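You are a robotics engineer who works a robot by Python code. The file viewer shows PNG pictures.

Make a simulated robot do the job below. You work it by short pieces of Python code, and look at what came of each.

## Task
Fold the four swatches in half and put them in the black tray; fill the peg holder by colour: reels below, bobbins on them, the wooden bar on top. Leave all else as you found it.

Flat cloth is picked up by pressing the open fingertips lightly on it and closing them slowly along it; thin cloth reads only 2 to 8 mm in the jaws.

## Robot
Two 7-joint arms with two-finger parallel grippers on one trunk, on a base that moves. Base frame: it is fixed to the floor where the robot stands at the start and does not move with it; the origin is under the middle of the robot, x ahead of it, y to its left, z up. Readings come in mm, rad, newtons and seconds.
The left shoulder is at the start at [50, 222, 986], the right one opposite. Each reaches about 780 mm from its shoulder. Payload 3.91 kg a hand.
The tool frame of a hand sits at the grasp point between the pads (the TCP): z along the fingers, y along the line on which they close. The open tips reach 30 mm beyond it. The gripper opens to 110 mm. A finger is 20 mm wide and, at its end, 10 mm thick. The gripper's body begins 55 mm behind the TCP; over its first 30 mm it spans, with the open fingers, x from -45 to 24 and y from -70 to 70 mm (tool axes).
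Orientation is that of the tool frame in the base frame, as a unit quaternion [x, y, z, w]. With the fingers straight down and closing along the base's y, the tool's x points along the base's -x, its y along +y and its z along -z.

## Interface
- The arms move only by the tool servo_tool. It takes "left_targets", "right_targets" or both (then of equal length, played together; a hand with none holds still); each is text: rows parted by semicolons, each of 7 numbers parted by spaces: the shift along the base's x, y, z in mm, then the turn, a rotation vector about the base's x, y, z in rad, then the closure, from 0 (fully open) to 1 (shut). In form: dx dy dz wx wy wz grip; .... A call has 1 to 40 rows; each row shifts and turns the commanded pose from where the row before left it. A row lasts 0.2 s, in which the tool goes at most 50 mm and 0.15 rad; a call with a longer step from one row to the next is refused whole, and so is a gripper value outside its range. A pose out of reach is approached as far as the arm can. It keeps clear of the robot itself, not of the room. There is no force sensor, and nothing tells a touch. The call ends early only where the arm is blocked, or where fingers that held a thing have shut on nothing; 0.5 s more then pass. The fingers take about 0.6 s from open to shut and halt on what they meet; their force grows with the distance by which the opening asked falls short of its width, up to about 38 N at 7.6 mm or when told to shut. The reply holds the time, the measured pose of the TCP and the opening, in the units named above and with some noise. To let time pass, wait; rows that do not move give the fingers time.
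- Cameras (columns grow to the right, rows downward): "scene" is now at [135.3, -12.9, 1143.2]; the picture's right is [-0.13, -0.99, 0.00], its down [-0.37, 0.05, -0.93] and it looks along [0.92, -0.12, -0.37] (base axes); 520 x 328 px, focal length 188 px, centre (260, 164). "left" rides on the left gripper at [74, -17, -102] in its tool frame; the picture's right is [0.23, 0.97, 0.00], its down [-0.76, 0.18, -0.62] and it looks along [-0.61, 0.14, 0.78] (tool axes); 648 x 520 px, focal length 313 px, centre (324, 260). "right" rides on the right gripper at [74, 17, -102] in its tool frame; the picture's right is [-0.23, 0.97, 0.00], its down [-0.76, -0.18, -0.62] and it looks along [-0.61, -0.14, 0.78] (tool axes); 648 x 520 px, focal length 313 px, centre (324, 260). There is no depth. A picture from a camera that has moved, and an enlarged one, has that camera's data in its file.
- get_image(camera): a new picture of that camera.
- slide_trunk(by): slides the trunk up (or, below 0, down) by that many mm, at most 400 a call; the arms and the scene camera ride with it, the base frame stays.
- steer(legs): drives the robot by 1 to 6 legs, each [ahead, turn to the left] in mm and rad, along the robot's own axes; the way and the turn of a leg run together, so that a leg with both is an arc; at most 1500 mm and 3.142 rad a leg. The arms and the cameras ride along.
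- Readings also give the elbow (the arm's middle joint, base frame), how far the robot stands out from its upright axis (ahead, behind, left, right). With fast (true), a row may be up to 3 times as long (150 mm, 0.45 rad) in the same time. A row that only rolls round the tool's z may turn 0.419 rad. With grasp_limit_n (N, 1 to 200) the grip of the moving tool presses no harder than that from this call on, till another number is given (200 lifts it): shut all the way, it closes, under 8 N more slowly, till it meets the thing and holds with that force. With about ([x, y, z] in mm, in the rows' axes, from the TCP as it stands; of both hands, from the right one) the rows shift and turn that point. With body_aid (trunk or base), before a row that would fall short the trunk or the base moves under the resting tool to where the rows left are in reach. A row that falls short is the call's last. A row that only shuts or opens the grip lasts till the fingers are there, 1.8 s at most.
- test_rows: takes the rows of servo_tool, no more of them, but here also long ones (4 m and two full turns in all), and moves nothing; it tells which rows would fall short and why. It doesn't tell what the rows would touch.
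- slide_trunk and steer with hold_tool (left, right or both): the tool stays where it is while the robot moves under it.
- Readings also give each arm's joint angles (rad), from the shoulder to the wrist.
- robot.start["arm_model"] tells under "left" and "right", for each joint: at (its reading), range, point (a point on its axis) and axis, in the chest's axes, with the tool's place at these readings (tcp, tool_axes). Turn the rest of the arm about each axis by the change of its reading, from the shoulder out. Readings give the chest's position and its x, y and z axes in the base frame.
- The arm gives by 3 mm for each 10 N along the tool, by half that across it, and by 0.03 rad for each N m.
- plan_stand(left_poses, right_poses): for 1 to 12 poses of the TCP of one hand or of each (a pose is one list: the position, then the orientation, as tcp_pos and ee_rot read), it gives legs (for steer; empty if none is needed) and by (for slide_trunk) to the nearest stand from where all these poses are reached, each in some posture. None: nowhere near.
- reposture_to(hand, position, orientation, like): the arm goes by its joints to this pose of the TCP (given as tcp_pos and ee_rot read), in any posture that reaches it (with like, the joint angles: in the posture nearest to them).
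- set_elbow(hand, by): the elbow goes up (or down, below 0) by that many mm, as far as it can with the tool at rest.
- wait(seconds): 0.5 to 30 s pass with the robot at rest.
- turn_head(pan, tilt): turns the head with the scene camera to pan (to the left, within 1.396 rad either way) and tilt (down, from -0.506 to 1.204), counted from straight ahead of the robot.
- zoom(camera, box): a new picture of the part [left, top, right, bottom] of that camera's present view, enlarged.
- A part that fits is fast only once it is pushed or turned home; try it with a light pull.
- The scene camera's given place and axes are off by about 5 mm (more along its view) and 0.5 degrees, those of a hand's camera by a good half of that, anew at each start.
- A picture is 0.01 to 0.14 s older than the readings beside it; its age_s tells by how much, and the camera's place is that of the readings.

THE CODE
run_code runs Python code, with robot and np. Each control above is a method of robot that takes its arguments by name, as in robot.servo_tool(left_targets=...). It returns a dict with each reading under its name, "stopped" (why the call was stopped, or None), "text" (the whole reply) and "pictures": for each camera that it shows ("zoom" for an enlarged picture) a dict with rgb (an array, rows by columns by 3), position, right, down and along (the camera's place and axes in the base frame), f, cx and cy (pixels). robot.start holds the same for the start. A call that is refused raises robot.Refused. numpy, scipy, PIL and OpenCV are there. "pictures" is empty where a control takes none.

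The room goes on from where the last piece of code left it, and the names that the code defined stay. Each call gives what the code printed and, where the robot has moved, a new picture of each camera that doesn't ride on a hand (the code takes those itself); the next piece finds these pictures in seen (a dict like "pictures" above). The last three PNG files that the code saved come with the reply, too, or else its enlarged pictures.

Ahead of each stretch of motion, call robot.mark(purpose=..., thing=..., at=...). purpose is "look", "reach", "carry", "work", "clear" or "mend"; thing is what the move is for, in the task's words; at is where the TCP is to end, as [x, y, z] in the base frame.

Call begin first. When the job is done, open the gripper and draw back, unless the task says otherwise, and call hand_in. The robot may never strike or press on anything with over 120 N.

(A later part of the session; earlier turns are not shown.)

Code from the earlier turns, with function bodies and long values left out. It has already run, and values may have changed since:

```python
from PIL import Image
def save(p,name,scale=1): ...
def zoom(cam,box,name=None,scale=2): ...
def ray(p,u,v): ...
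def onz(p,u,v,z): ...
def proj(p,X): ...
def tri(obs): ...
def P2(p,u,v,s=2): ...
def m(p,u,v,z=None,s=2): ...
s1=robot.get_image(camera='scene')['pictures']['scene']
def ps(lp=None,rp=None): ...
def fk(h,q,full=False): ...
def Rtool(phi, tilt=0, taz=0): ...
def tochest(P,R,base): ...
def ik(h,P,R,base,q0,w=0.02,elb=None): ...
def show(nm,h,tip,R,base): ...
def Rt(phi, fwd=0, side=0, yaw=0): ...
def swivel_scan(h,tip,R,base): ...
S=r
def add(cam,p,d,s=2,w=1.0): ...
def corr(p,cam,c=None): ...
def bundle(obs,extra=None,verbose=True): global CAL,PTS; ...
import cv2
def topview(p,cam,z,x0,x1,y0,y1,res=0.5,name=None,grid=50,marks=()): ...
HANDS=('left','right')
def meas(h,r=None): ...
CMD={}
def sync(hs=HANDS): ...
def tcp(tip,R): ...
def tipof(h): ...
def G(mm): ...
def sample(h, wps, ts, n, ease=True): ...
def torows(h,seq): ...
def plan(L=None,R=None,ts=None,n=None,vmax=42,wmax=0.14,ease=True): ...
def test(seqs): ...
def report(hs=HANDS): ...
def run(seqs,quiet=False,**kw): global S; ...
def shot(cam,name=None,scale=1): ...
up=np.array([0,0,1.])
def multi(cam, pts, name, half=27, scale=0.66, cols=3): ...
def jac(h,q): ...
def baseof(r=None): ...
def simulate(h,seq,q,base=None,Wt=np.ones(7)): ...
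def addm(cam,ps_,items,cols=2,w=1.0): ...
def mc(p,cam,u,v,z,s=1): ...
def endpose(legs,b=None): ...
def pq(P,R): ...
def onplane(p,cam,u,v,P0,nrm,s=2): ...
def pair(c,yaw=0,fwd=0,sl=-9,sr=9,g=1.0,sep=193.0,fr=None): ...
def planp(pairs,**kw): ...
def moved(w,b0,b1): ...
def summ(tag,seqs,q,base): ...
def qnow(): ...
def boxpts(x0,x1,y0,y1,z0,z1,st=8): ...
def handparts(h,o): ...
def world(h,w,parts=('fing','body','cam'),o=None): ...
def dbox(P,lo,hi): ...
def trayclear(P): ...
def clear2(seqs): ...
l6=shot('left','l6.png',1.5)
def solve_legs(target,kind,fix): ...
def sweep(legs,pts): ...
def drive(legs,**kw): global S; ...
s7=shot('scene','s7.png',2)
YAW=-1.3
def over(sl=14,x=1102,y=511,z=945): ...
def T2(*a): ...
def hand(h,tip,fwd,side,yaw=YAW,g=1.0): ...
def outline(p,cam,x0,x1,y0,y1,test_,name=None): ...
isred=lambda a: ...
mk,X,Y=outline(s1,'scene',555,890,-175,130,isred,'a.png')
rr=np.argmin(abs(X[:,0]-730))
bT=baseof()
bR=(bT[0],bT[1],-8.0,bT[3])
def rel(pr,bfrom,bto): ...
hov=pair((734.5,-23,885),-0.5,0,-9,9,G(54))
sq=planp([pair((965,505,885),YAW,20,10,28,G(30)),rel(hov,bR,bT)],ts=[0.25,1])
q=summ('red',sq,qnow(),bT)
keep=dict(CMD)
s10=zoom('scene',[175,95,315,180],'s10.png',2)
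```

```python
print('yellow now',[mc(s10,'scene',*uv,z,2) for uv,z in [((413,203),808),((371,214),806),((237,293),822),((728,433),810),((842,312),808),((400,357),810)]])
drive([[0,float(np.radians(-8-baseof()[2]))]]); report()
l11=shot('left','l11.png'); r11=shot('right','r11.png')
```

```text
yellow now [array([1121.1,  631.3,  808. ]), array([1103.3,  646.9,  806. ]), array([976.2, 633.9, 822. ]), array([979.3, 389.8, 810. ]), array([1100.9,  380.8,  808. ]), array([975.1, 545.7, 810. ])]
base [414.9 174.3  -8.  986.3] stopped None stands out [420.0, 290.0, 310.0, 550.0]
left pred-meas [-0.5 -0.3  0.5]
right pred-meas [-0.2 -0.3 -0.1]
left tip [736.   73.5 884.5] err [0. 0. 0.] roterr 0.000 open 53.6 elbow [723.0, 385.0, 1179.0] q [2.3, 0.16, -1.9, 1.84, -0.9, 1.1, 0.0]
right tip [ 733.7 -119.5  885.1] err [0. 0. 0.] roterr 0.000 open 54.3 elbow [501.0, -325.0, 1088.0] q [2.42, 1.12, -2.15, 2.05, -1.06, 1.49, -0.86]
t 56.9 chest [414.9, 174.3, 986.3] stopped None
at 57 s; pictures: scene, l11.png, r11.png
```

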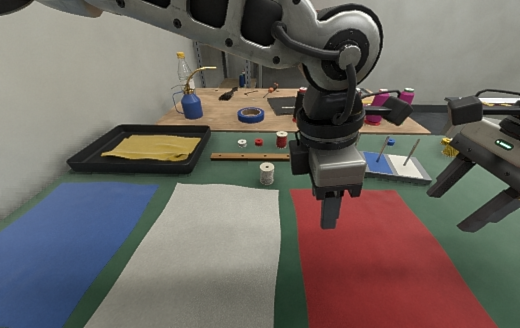

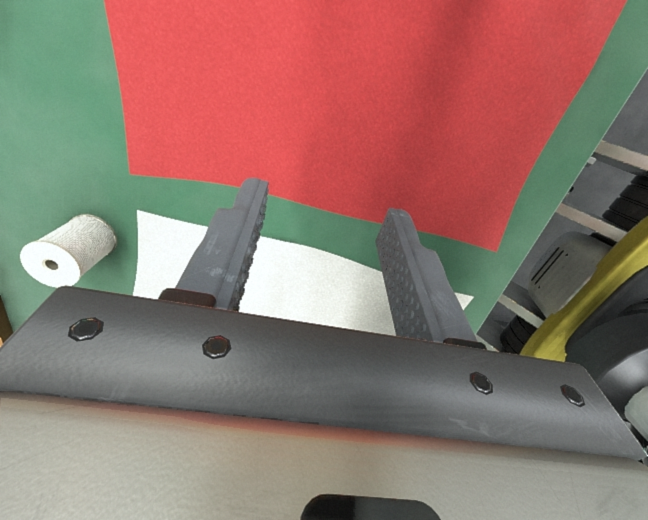

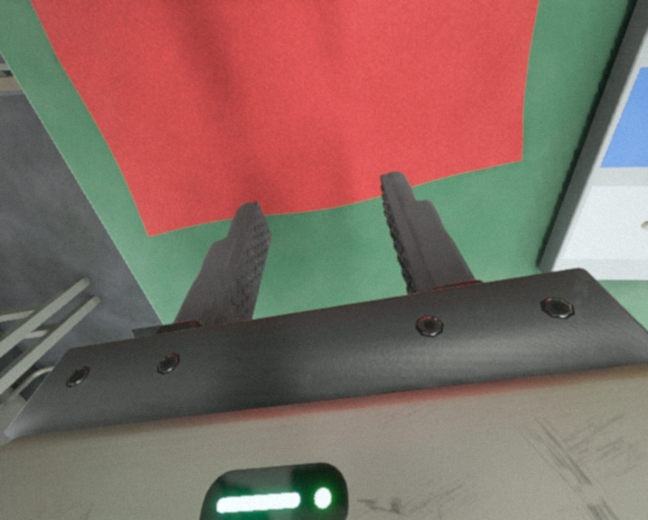

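```python
print(mc(l11,'left',129,174,803),mc(l11,'left',497,251,803),mc(r11,'right',148,236,803),mc(r11,'right',522,161,803))
za_=zoom('left',[0,150,220,326],'c.png',1.5)
s11=zoom('scene',[50,100,300,260],'b.png',2)
e=zoom('right',[130,130,530,300])
raw,X,Y=topview(e,'right',803,575,870,-160,-130,res=0.2)
f=raw[...,0].astype(float)-raw[...,1]; lo,hi=np.median(f[:,-5:]),np.median(f[:,:5])
w=np.clip((f-lo)/(hi-lo),0,1).sum(1)*0.2
import matplotlib; matplotlib.use('Agg'); import matplotlib.pyplot as plt
from scipy.ndimage import gaussian_filter1d as gf
fig,ax=plt.subplots(2,1,figsize=(12,6)); ax[0].plot(X[:,0],-130-w); ax[1].plot(X[:,0],gf(w,8,order=1)/0.2); ax[1].set_ylim(-0.25,0.25); ax[0].set_ylim(-155,-138); ax[1].grid(); plt.savefig('a.png')
```

```text
[865.4 104.8 803. ] [582.7 108.6 803. ] [ 580.8 -141.2  803. ] [ 864.2 -147.1  803. ]
Traceback (most recent call last):
  File "code49", line 9, in <module>
    import matplotlib; matplotlib.use('Agg'); import matplotlib.pyplot as plt
    ^^^^^^^^^^^^^^^^^
ModuleNotFoundError: No module named 'matplotlib'
at 57 s; pictures: c.png, b.png
```

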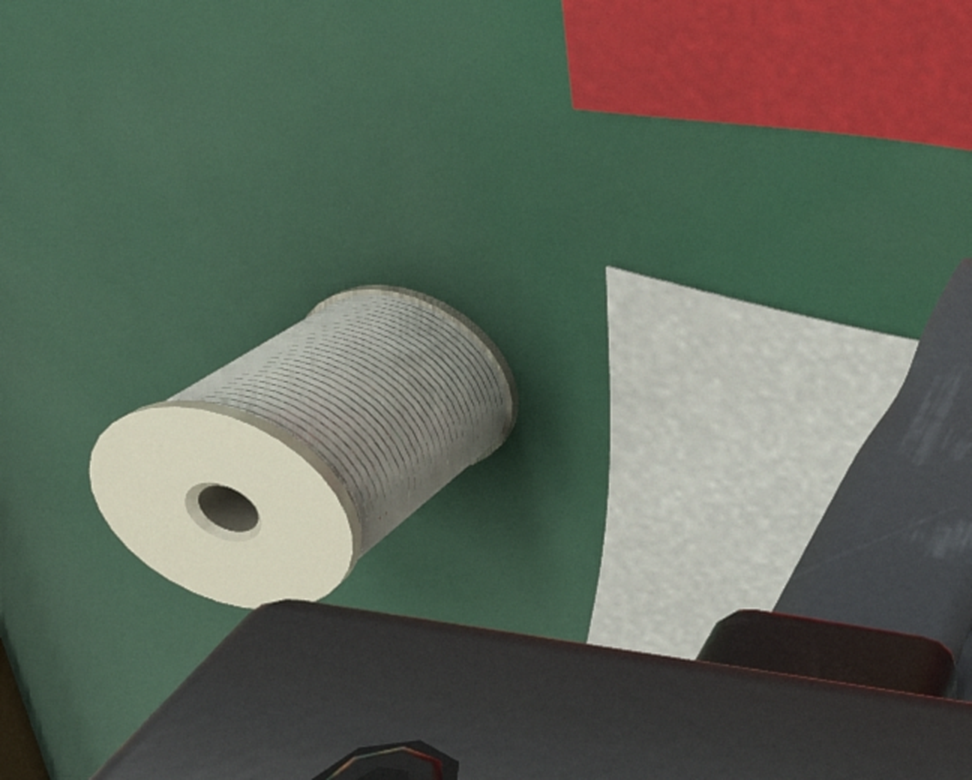

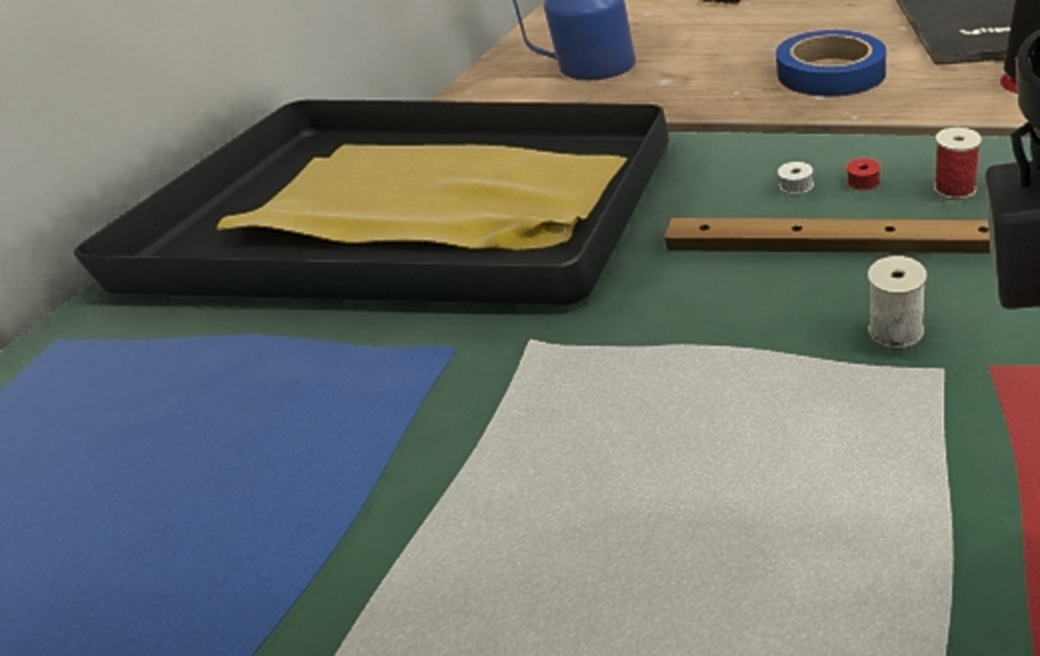

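```python
from scipy.ndimage import gaussian_filter1d as gf
add('left',za_,{'reelW':(223,508),'Rfl':(574,108),'Wfr':(607,266)},1.5)
add('scene',s11,{'reelW':(898,274),'reelR':(958,138),'bobW':(796,171),'bobR':(863,167),'bar4':(704,227),'bar3':(796,228),'bar2':(890,229),'Wfl':(529,340),'Wfr':(944,368),'Bfr':(456,348),'Bfl':(56,340)})
def plot(xs,ys,y0,y1,im,r0,hh=300):
    pts=np.column_stack([(xs-575)*4,r0+hh-(np.clip(ys,y0,y1)-y0)/(y1-y0)*hh]).astype('int32'); cv2.polylines(im,[pts],False,(0,0,0),1)
im=np.full((620,1200,3),255,'uint8')
for gx in range(580,871,20): im[:,(gx-575)*4]=200; cv2.putText(im,str(gx),((gx-575)*4,12),0,0.4,(0,0,255),1)
plot(X[:,0],gf(w,8,order=1)/0.2,-0.2,0.2,im,0)
e=zoom('left',[110,130,510,300])
raw,X,Y=topview(e,'left',803,575,870,92,118,res=0.2)
f=raw[...,0].astype(float)-raw[...,1]; hi,lo=np.median(f[:,-5:]),np.median(f[:,:5])
w2=np.clip((f-lo)/(hi-lo),0,1).sum(1)*0.2
plot(X[:,0],gf(w2,8,order=1)/0.2,-0.2,0.2,im,310)
Image.fromarray(im).save('a.png')
```

```text
at 57 s; pictures: a.png
```

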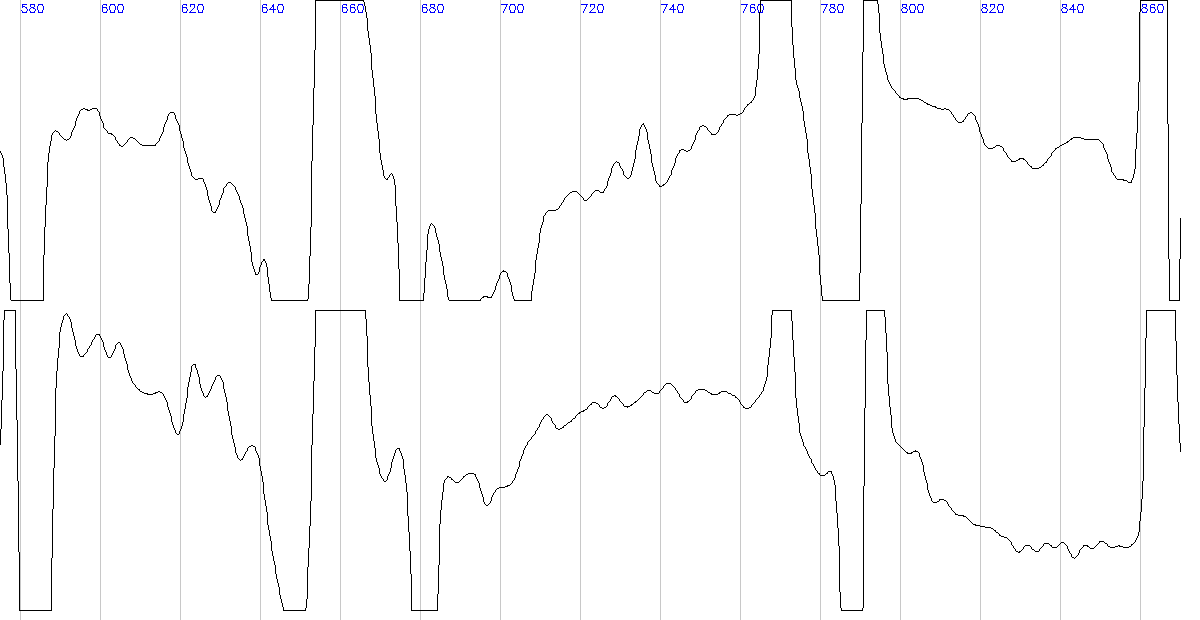

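```python
def pinch(thing,pl,pr,yaw,sl,sr,o=54,z=801.0):
    wl=lambda dz,g: hand('left',(pl[0],pl[1],z+dz),0,sl,yaw,g); wr=lambda dz,g: hand('right',(pr[0],pr[1],z+dz),0,sr,yaw,g)
    robot.mark(purpose='reach',thing=thing,at=wl(0,0)[0].tolist())
    run(plan(L=[wl(10,G(o)),wl(0,G(o))],R=[wr(10,G(o)),wr(0,G(o))],ts=[0.6,1],n=7))
    give=[meas(h)[0][2]-CMD[h][0][2] for h in HANDS]
    if min(give)<0.8 or max(give)>4: print('give',give,'- not closed'); return False
    robot.mark(purpose='work',thing=thing,at=wl(0,0)[0].tolist())
    run(plan(L=[wl(0,1.0)],R=[wr(0,1.0)],n=10,ease=False)); return True
ok=pinch('red swatch',(735,73),(734,-120),-0.5,-9,9)
l12=shot('left','l12.png'); r12=shot('right','r12.png'); s12=zoom('scene',[240,150,520,328],'s12.png',2)
```

```text
rows 7
left tip [734.8  72.9 803. ] err [-0.3 -0.1  2. ] roterr 0.005 open 53.6 elbow [743.0, 364.0, 1152.0] q [2.19, 0.1, -2.03, 1.92, -1.07, 0.91, 0.1]
right tip [ 733.8 -120.   802.7] err [-0.3 -0.   1.7] roterr 0.003 open 54.3 elbow [510.0, -334.0, 1049.0] q [2.14, 1.18, -2.11, 2.13, -1.28, 1.35, -0.83]
t 58.7 chest [414.5, 174.4, 986.7] stopped None
rows 10
left tip [735.5  72.4 803. ] err [ 0.4 -0.6  2. ] roterr 0.004 open 2.3 elbow [743.0, 364.0, 1152.0] q [2.19, 0.1, -2.03, 1.91, -1.07, 0.9, 0.1]
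right tip [ 733.9 -119.9  802.7] err [-0.2 -0.1  1.7] roterr 0.006 open 2.3 elbow [509.0, -335.0, 1048.0] q [2.14, 1.18, -2.11, 2.13, -1.27, 1.35, -0.84]
t 62.0 chest [414.5, 174.5, 986.5] stopped None
at 62 s; pictures: scene, l12.png, r12.png, s12.png
```

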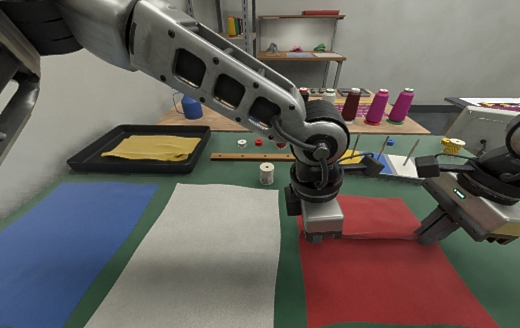

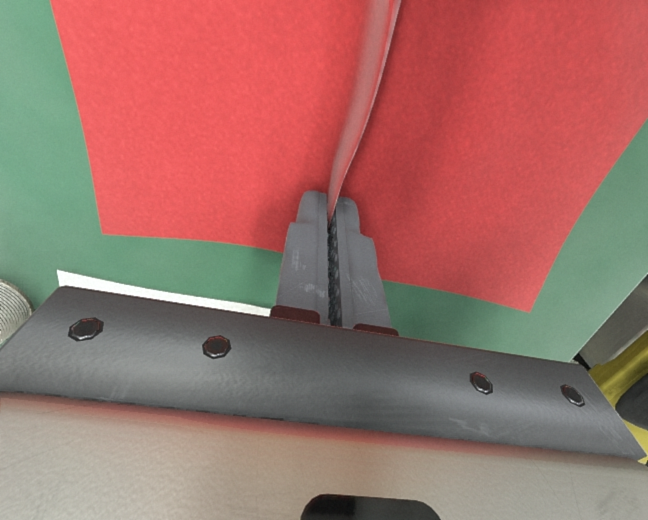

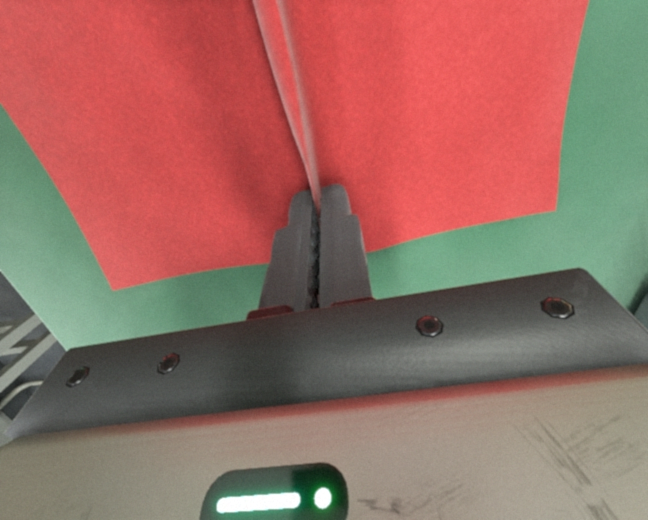

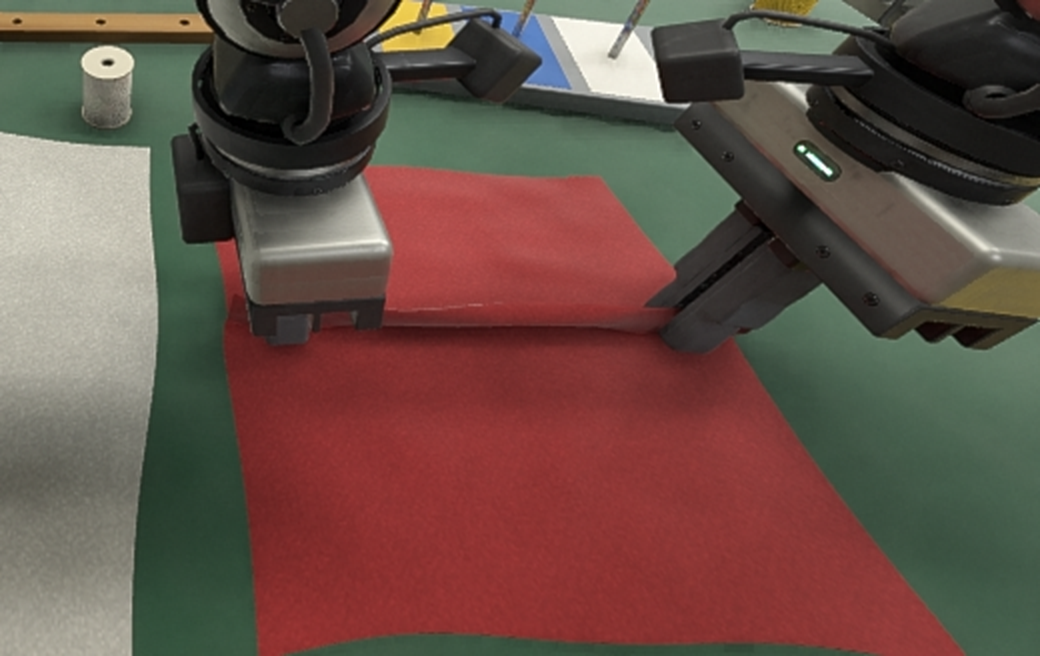

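```python
print('left far/near',mc(l12,'left',101,233,803),mc(l12,'left',532,312,803),'right far/near',mc(r12,'right',557,210,803),mc(r12,'right',113,290,803))
sq=planp([pair((734.5,-23.5,930),-0.5,0,-9,9),pair((760,-15,1000),-4,8,-7,12)],ts=[0.62,1],n=11)
print(test(sq)); summ('lift',sq,qnow(),baseof())
robot.mark(purpose='work',thing='red swatch',at=sq['left'][-1][0].tolist())
run(sq)
if min(S['left_opening'],S['right_opening'])>1.2 and not S['stopped']:
    robot.mark(purpose='carry',thing='red swatch',at=[985,608,850])
    drive([[0,float(np.radians(16.3-baseof()[2]))]]); report()
l13=shot('left','l13.png'); r13=shot('right','r13.png'); s13=shot('scene','s13.png',2)
```

```text
left far/near [838.1 105.1 803. ] [605.2 107.9 803. ] right far/near [ 840.1 -145.7  803. ] [ 607.1 -142.5  803. ]
every row is in reach
   lift left n 11 err 0 q2min 0.11 q3min -2.01 q4 1.61..1.91 q6 0.93..1.40 elb ymax 395 zmin 1155 end [ 693.8  395.3 1208.9]
   lift right n 11 err 0 q2min 1.06 q3min -2.09 q4 1.87..2.12 q6 1.38..1.66 elb ymax -315 zmin 1051 end [ 503.8 -315.  1109.1]
rows 11
left tip [ 766.6   81.3 1000.8] err [-0.2 -0.2  0.8] roterr 0.007 open 2.3 elbow [693.0, 394.0, 1210.0] q [2.44, 0.18, -1.78, 1.61, -0.84, 1.4, -0.18]
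right tip [ 752.9 -111.2 1000.3] err [-0.3  0.1  0.3] roterr 0.005 open 2.3 elbow [504.0, -315.0, 1110.0] q [2.46, 1.05, -1.88, 1.87, -0.95, 1.66, -0.8]
t 64.6 chest [414.8, 174.2, 986.4] stopped None
base [414.8 174.3  16.  986.4] stopped None stands out [420.0, 290.0, 320.0, 540.0]
left pred-meas [-0.3 -0.  -0.5]
right pred-meas [ 0.3 -0.  -0. ]
left tip [ 774.3  232.9 1000.5] err [0. 0. 0.] roterr 0.000 open 2.3 elbow [579.0, 489.0, 1210.0] q [2.44, 0.18, -1.78, 1.61, -0.84, 1.4, -0.18]
right tip [ 839.8   51.4 1000. ] err [0. 0. 0.] roterr 0.000 open 2.3 elbow [696.0, -236.0, 1110.0] q [2.46, 1.06, -1.88, 1.87, -0.96, 1.66, -0.8]
t 66.6 chest [414.8, 174.3, 986.4] stopped None
at 67 s; pictures: scene, l13.png, r13.png, s13.png
```

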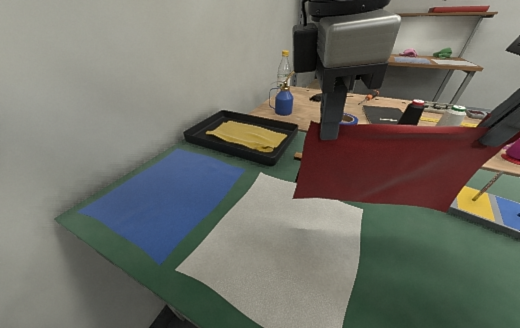

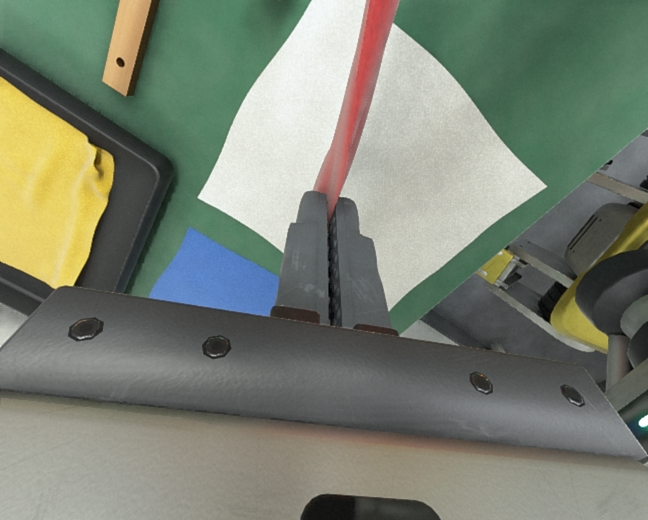

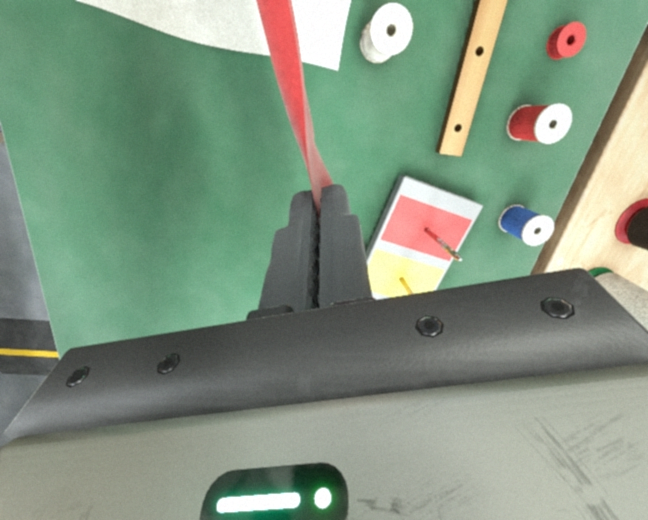

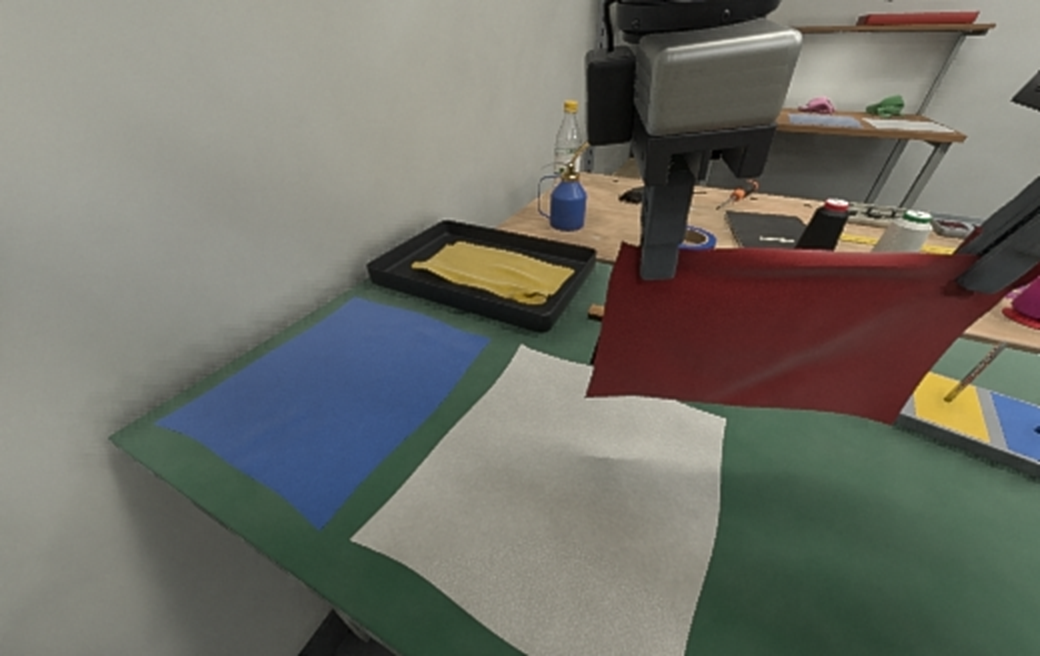

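```python
r13a=zoom('right',[330,0,620,260])
sq=planp([pair((900,400,1003),2,20,4,24),pair((1010,503,995),-1,34,10,30),pair((1109,512,955),YAW,51,14,33)],ts=[0.45,0.72,1],n=22)
print(test(sq)); summ('over',sq,qnow(),baseof()); clear2(sq)
run(sq)
s14=zoom('scene',[170,60,330,170],'s8.png',2); l14=shot('left','l8.png'); r14=shot('right','r8.png')
```

```text
every row is in reach
   over left n 22 err 0 q2min 0.23 q3min -1.97 q4 0.56..1.64 q6 0.77..1.48 elb ymax 592 zmin 1061 end [ 657.8  535.1 1061.3]
   over right n 22 err 0 q2min 0.01 q3min -2.05 q4 0.84..1.87 q6 0.56..1.61 elb ymax 66 zmin 1083 end [ 790.5   66.2 1083.9]
   hands apart 21 tray rim 100 hand ymax 634
rows 22
left tip [1111.2  607.8  954.9] err [ 0.1 -0.7 -0. ] roterr 0.004 open 2.3 elbow [659.0, 534.0, 1061.0] q [1.85, 0.25, -1.96, 0.55, -1.48, 0.78, -1.37]
right tip [1105.9  417.6  954.1] err [-0.9  2.1 -0.9] roterr 0.002 open 2.3 elbow [791.0, 67.0, 1083.0] q [1.93, 0.01, -2.04, 0.84, -1.53, 0.56, -0.52]
t 72.0 chest [414.8, 174.2, 986.7] stopped None
at 73 s; pictures: scene, s8.png, l8.png, r8.png
```

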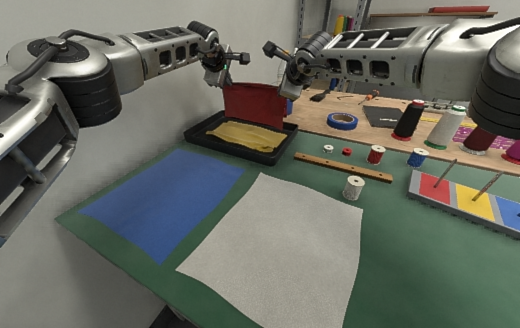

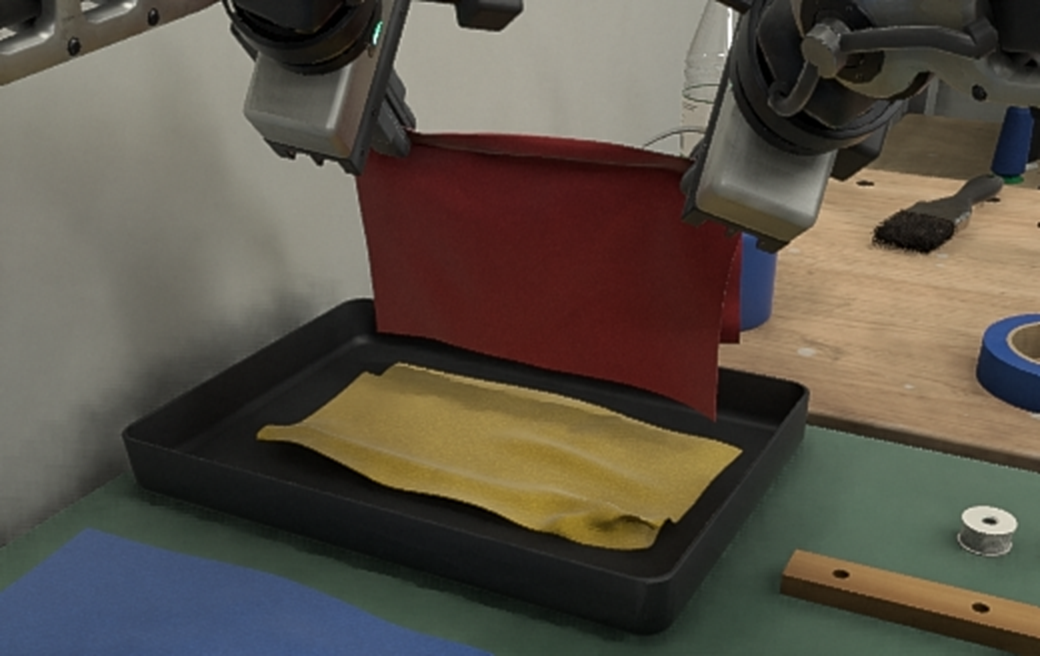

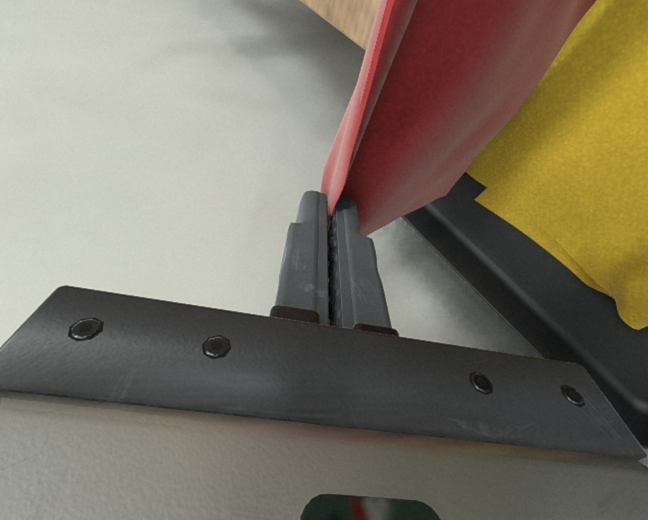

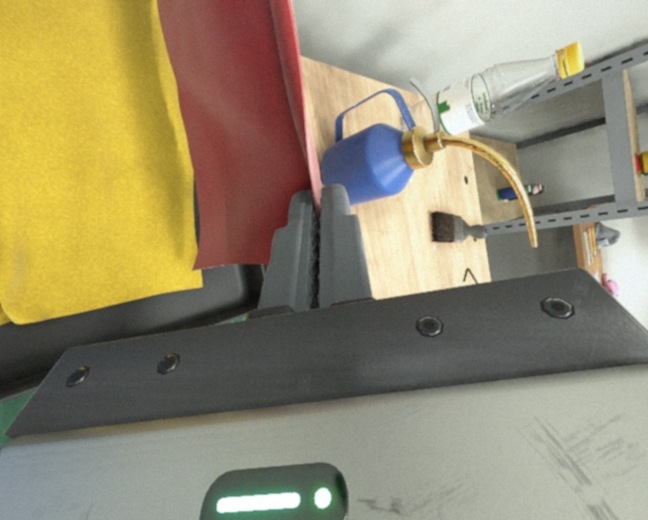

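```python
a=T2((s14,'scene',715,420,2),(r14,'right',193,269,1)); b=T2((s14,'scene',377,332,2),(l14,'left',446,195,1))
print('near right',a,'near left',b,'far right',onplane(s14,'scene',738,343,[1100,388,0],np.array([0,1.,0])))
print('yellow fold end',T2((s14,'scene',257,435,2),(l14,'left',636,329,1)))
```

```text
near right (array([1088.8,  396.6,  829.4]), [1.1, 1.1]) near left (array([1111.9,  639.4,  832.1]), [0.1, 0.1]) far right [1096.2  388.   874.9]
yellow fold end (array([976.8, 633.4, 821.5]), [1.1, 1.1])
at 73 s; pictures: none, as the robot has not moved
```

```python
Lw=[hand('left',(1110,607.5,938),51,14),hand('left',(1092,607.5,928),48,14),hand('left',(1087,607.5,908),46,14),hand('left',(1048,607.5,873),38,13),hand('left',(988,607.5,828),28,12)]
Rw=[hand('right',(1104,417,936),49,33),hand('right',(1081,417,928),45,33),hand('right',(1076,417,908),42,32),hand('right',(1040,417,874),34,31),hand('right',(984,417,827),23,30)]
sq=plan(L=Lw,R=Rw,ts=[0.15,0.3,0.42,0.65,1],n=18); clear2(sq); summ('lay',sq,qnow(),baseof())
run(sq)
s9=zoom('scene',[180,95,310,175],'s9.png',2); l9=shot('left','l9.png'); r9=shot('right','r9.png')
```

```text
hands apart 25 tray rim 27 hand ymax 635
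   lay left n 18 err 0 q2min 0.26 q3min -2.11 q4 0.57..1.16 q6 0.74..0.96 elb ymax 605 zmin 1056 end [ 604.3  606.  1065.2]
   lay right n 18 err 0 q2min 0.01 q3min -2.04 q4 0.84..1.18 q6 0.56..0.70 elb ymax 67 zmin 1068 end [ 801.3   48.4 1068.3]
rows 18
left tip [987.8 607.6 828. ] err [-0.2  0.  -0. ] roterr 0.005 open 2.3 elbow [604.0, 605.0, 1067.0] q [1.92, 0.55, -2.13, 1.16, -1.51, 0.96, -1.18]
right tip [983.7 417.4 826.4] err [-0.3  0.5 -0.5] roterr 0.002 open 2.3 elbow [801.0, 48.9, 1068.0] q [1.88, 0.08, -2.04, 1.18, -1.38, 0.7, -0.25]
t 77.5 chest [414.8, 174.2, 985.5] stopped None
at 78 s; pictures: scene, s9.png, l9.png, r9.png
```

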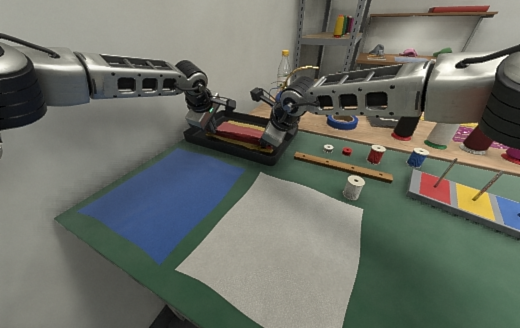

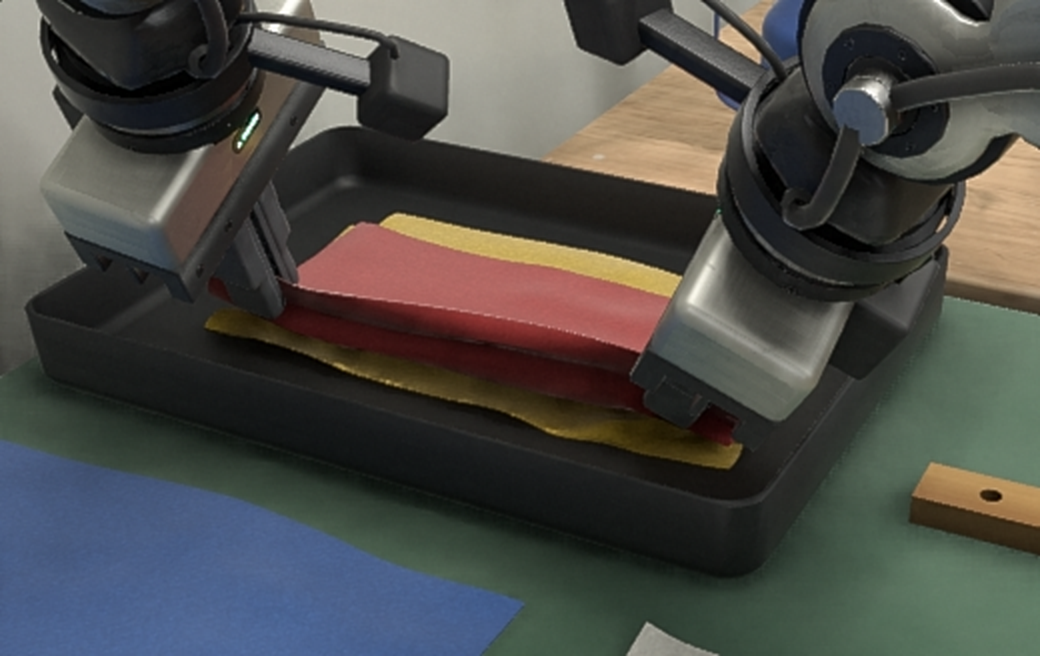

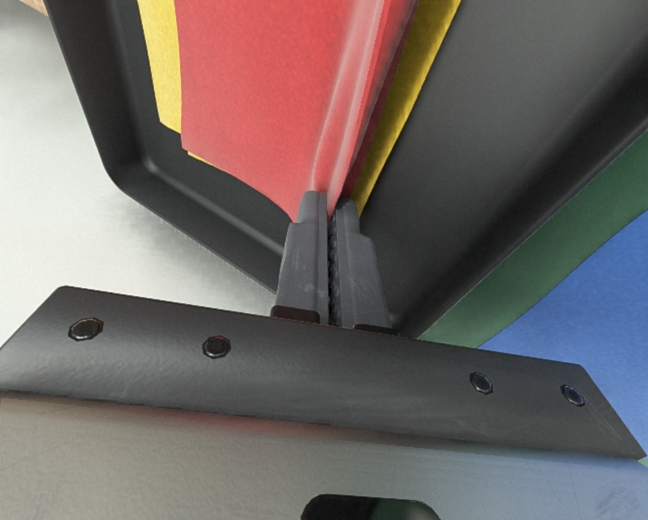

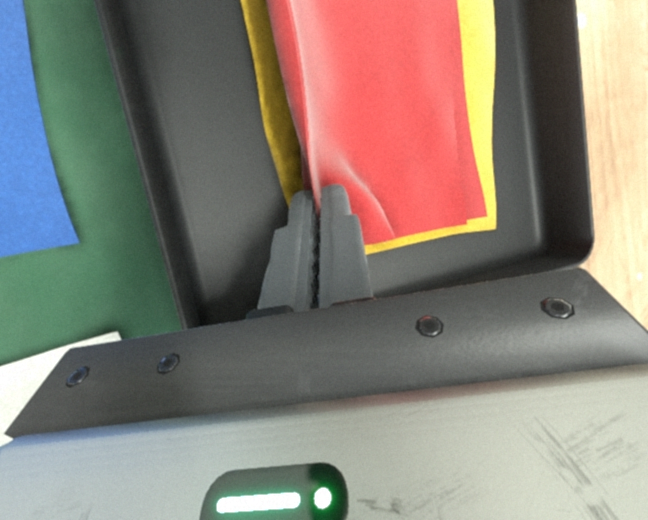

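```python
iswhite=lambda a:(a.min(-1)>115)&(a.max(-1)-a.min(-1)<28)
add('right',r13,{'reelW':(391,28),'reelR':(553,124),'reelB':(537,231),'bobR':(571,39),'bar1':(458,128),'bar2':(479,51)},1,0.7)
mk,X,Y=outline(s7,'scene',556,900,115,425,iswhite,'a.png')
topview(l13,'left',803,556,900,115,425,name='b.png'); topview(s1,'scene',803,556,900,115,425,name='c.png')
Image.fromarray(np.hstack([np.asarray(Image.open(n)) for n in ('a.png','b.png','c.png')])).save('a.png')
for y in (375,365,355,345,190,180,170,160):
    c=np.argmin(abs(Y[0]-y)); xs=X[mk[:,c],c]; print(y,xs.min(),xs.max(),(xs.min()+xs.max())/2)
rr=np.argmin(abs(X[:,0]-735)); print(Y[rr,mk[rr]].min(),Y[rr,mk[rr]].max())
rel1=[(hand('left',(988,607.5,830),27,12,g=G(26)),hand('right',(984,417,829),22,30,g=G(26))),(hand('left',(968,607.5,838),21,12,g=G(26)),hand('right',(966,417,837),16,30,g=G(26)))]
for sl,sr in ((-9,9),(-4,14),(-12,6)):
    sq=planp(rel1+[pair((950,495,890),YAW,16,9,27,G(34)),pair((840,330,895),-3,6,sl+3,sr+3,G(54)),pair((738,264,840),-4.3,0,sl,sr,G(54)),pair((738,264,801),-4.3,0,sl,sr,G(54))],ts=[0.12,0.24,0.4,0.65,0.88,1])
    print(sl,sr,test(sq)); summ('white',sq,qnow(),baseof()); clear2(sq)
    print(np.round([x[1] for x in simulate('left',sq['left'],qnow()['left'])][::3]).tolist())
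```

```text
375 601.5 880.5 741.0
365 601.5 879.0 740.25
355 602.5 878.5 740.5
345 602.0 879.0 740.5
190 618.5 866.5 742.5
180 623.0 864.0 743.5
170 627.5 863.5 745.5
160 632.5 862.5 747.5
135.5 390.5
-9 9 every row is in reach
   white left n 29 err 0 q2min 0.50 q3min -2.12 q4 1.05..2.01 q6 0.96..1.38 elb ymax 614 zmin 1065 end [ 578.2  614.2 1097.8]
   white right n 29 err 0 q2min 0.08 q3min -2.14 q4 1.15..2.36 q6 0.70..1.17 elb ymax 48 zmin 1065 end [ 760.6 -128.3 1135.5]
   hands apart 19 tray rim 14 hand ymax 635
[[605.0, 605.0, 1066.0], [606.0, 603.0, 1066.0], [607.0, 601.0, 1070.0], [605.0, 598.0, 1082.0], [603.0, 592.0, 1096.0], [586.0, 600.0, 1112.0], [574.0, 605.0, 1120.0], [565.0, 612.0, 1120.0], [570.0, 614.0, 1110.0], [576.0, 614.0, 1101.0]]
-4 14 every row is in reach
   white left n 29 err 0 q2min 0.50 q3min -2.12 q4 1.05..2.01 q6 0.96..1.40 elb ymax 604 zmin 1065 end [ 587.5  599.9 1108.5]
   white right n 29 err 0 q2min 0.08 q3min -2.15 q4 1.15..2.41 q6 0.70..1.09 elb ymax 48 zmin 1065 end [ 756.5 -150.4 1124.8]
   hands apart 21 tray rim 14 hand ymax 635
[[605.0, 605.0, 1066.0], [606.0, 603.0, 1066.0], [607.0, 601.0, 1070.0], [605.0, 598.0, 1082.0], [603.0, 592.0, 1097.0], [588.0, 594.0, 1117.0], [579.0, 594.0, 1129.0], [572.0, 599.0, 1130.0], [578.0, 600.0, 1121.0], [585.0, 600.0, 1111.0]]
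-12 6 every row is in reach
   white left n 28 err 0 q2min 0.50 q3min -2.12 q4 1.05..2.01 q6 0.96..1.38 elb ymax 622 zmin 1065 end [ 572.7  622.1 1091. ]
   white right n 28 err 0 q2min 0.08 q3min -2.13 q4 1.15..2.33 q6 0.70..1.21 elb ymax 48 zmin 1065 end [ 762.6 -115.1 1140.8]
   hands apart 19 tray rim 14 hand ymax 635
[[605.0, 605.0, 1066.0], [606.0, 603.0, 1066.0], [606.0, 601.0, 1071.0], [605.0, 596.0, 1085.0], [600.0, 594.0, 1097.0], [581.0, 604.0, 1110.0], [567.0, 613.0, 1115.0], [561.0, 621.0, 1111.0], [567.0, 622.0, 1100.0], [573.0, 622.0, 1091.0]]
at 78 s; pictures: scene, b.png, c.png, a.png
```

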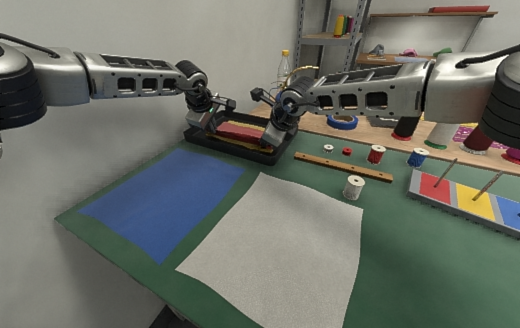

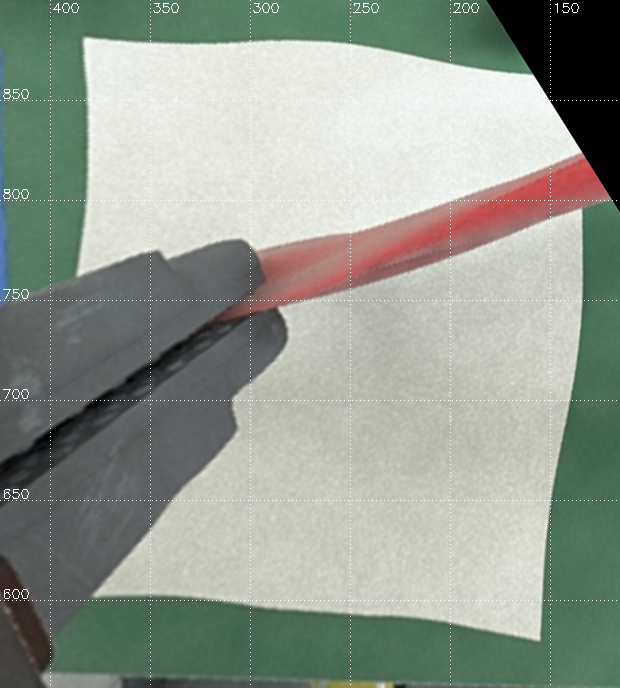

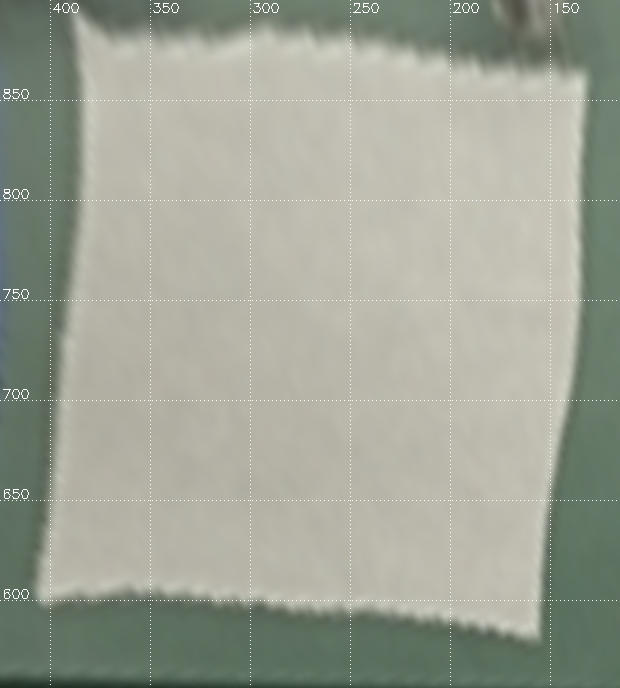

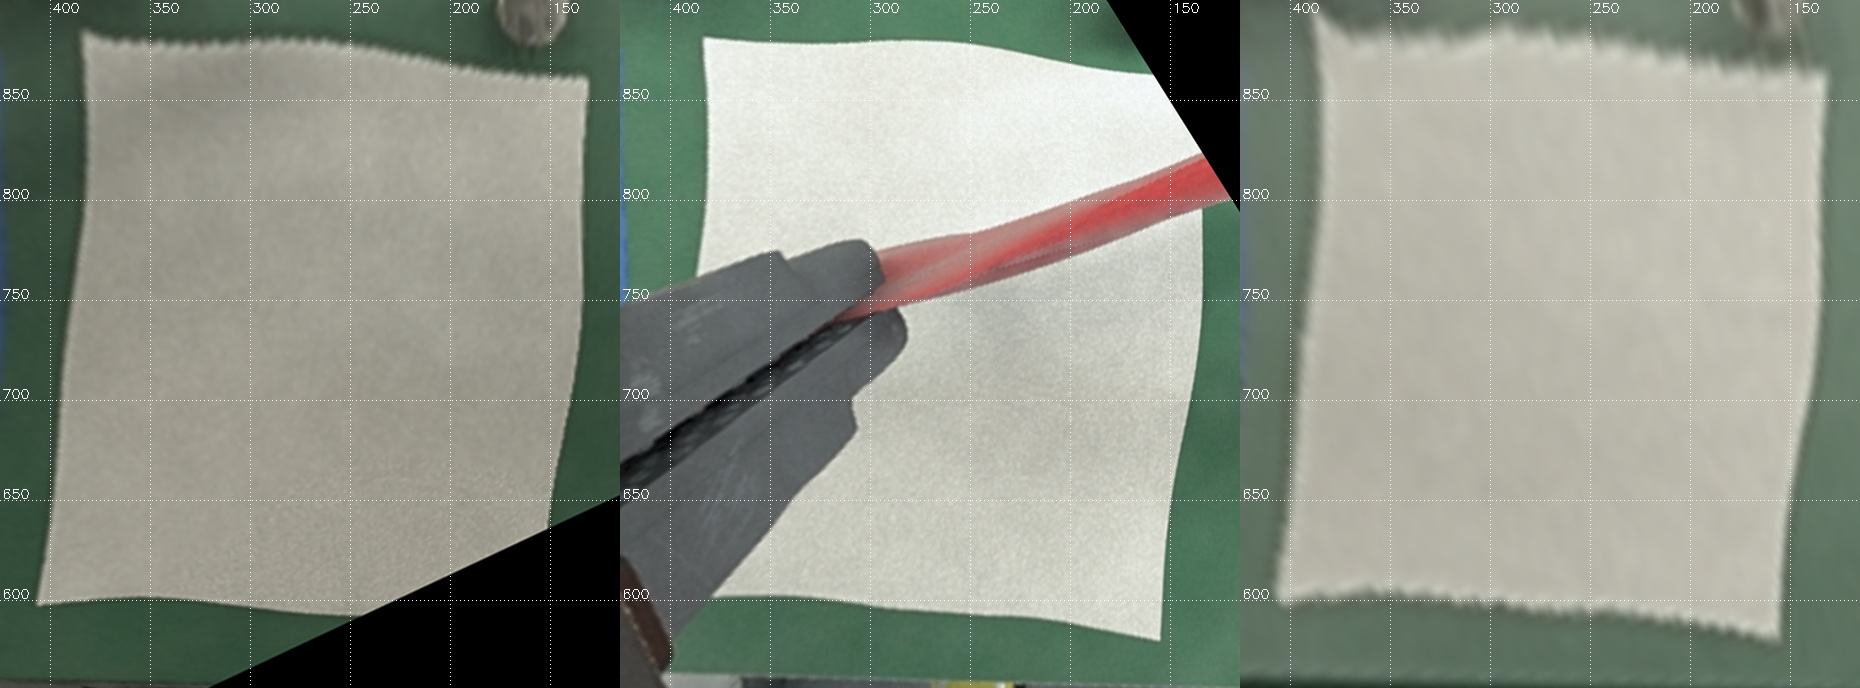

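```python
robot.mark(purpose='clear',thing='red swatch',at=pair((955,505,875),YAW,17,10,28)[0][0].tolist())
run(planp(rel1+[pair((955,505,875),YAW,17,10,28,G(28))],ts=[0.36,0.68,1],n=10,ease=False),quiet=True)
l15=shot('left'); r15=shot('right')
WL=(749.2,358.5); WR=(733.3,165.5)
hov=(hand('left',(*WL,840),0,-7,-4.7,G(54)),hand('right',(*WR,840),0,11,-4.7,G(54)))
sq=planp([pair((850,370,897),-3,7,-1,17,G(50)),hov],ts=[0.5,1]); summ('white',sq,qnow(),baseof()); clear2(sq)
robot.mark(purpose='reach',thing='white swatch',at=(hov[0][0]-39*up).tolist())
run(sq)
Image.fromarray(np.hstack([l15['rgb'],r15['rgb']]).astype('uint8')).save('a.png')
l16=shot('left'); r16=shot('right'); Image.fromarray(np.hstack([l16['rgb'],r16['rgb']]).astype('uint8')).save('b.png')
s16=zoom('scene',[175,95,315,180],'c.png',2)
```

```text
white left n 10 err 0 q2min 0.52 q3min -2.05 q4 1.13..1.97 q6 1.25..1.42 elb ymax 608 zmin 1093 end [ 575.3  606.9 1114.9]
   white right n 10 err 0 q2min 0.16 q3min -2.06 q4 1.32..2.35 q6 0.91..1.10 elb ymax 20 zmin 1105 end [ 745.5 -151.9 1140.5]
   hands apart 20 tray rim 34 hand ymax 615
rows 10
left tip [748.9 358.2 840. ] err [-0.2 -0.3  0. ] roterr 0.004 open 53.4 elbow [576.0, 606.0, 1116.0] q [2.12, 0.58, -1.97, 1.97, -1.09, 1.25, -0.71]
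right tip [733.2 165.2 840.3] err [-0.1 -0.4  0.3] roterr 0.003 open 53.4 elbow [745.0, -152.0, 1142.0] q [2.33, 0.72, -2.07, 2.35, -1.17, 1.05, 0.22]
t 82.6 chest [414.8, 174.2, 986.8] stopped None
at 83 s; pictures: scene, a.png, b.png, c.png
```

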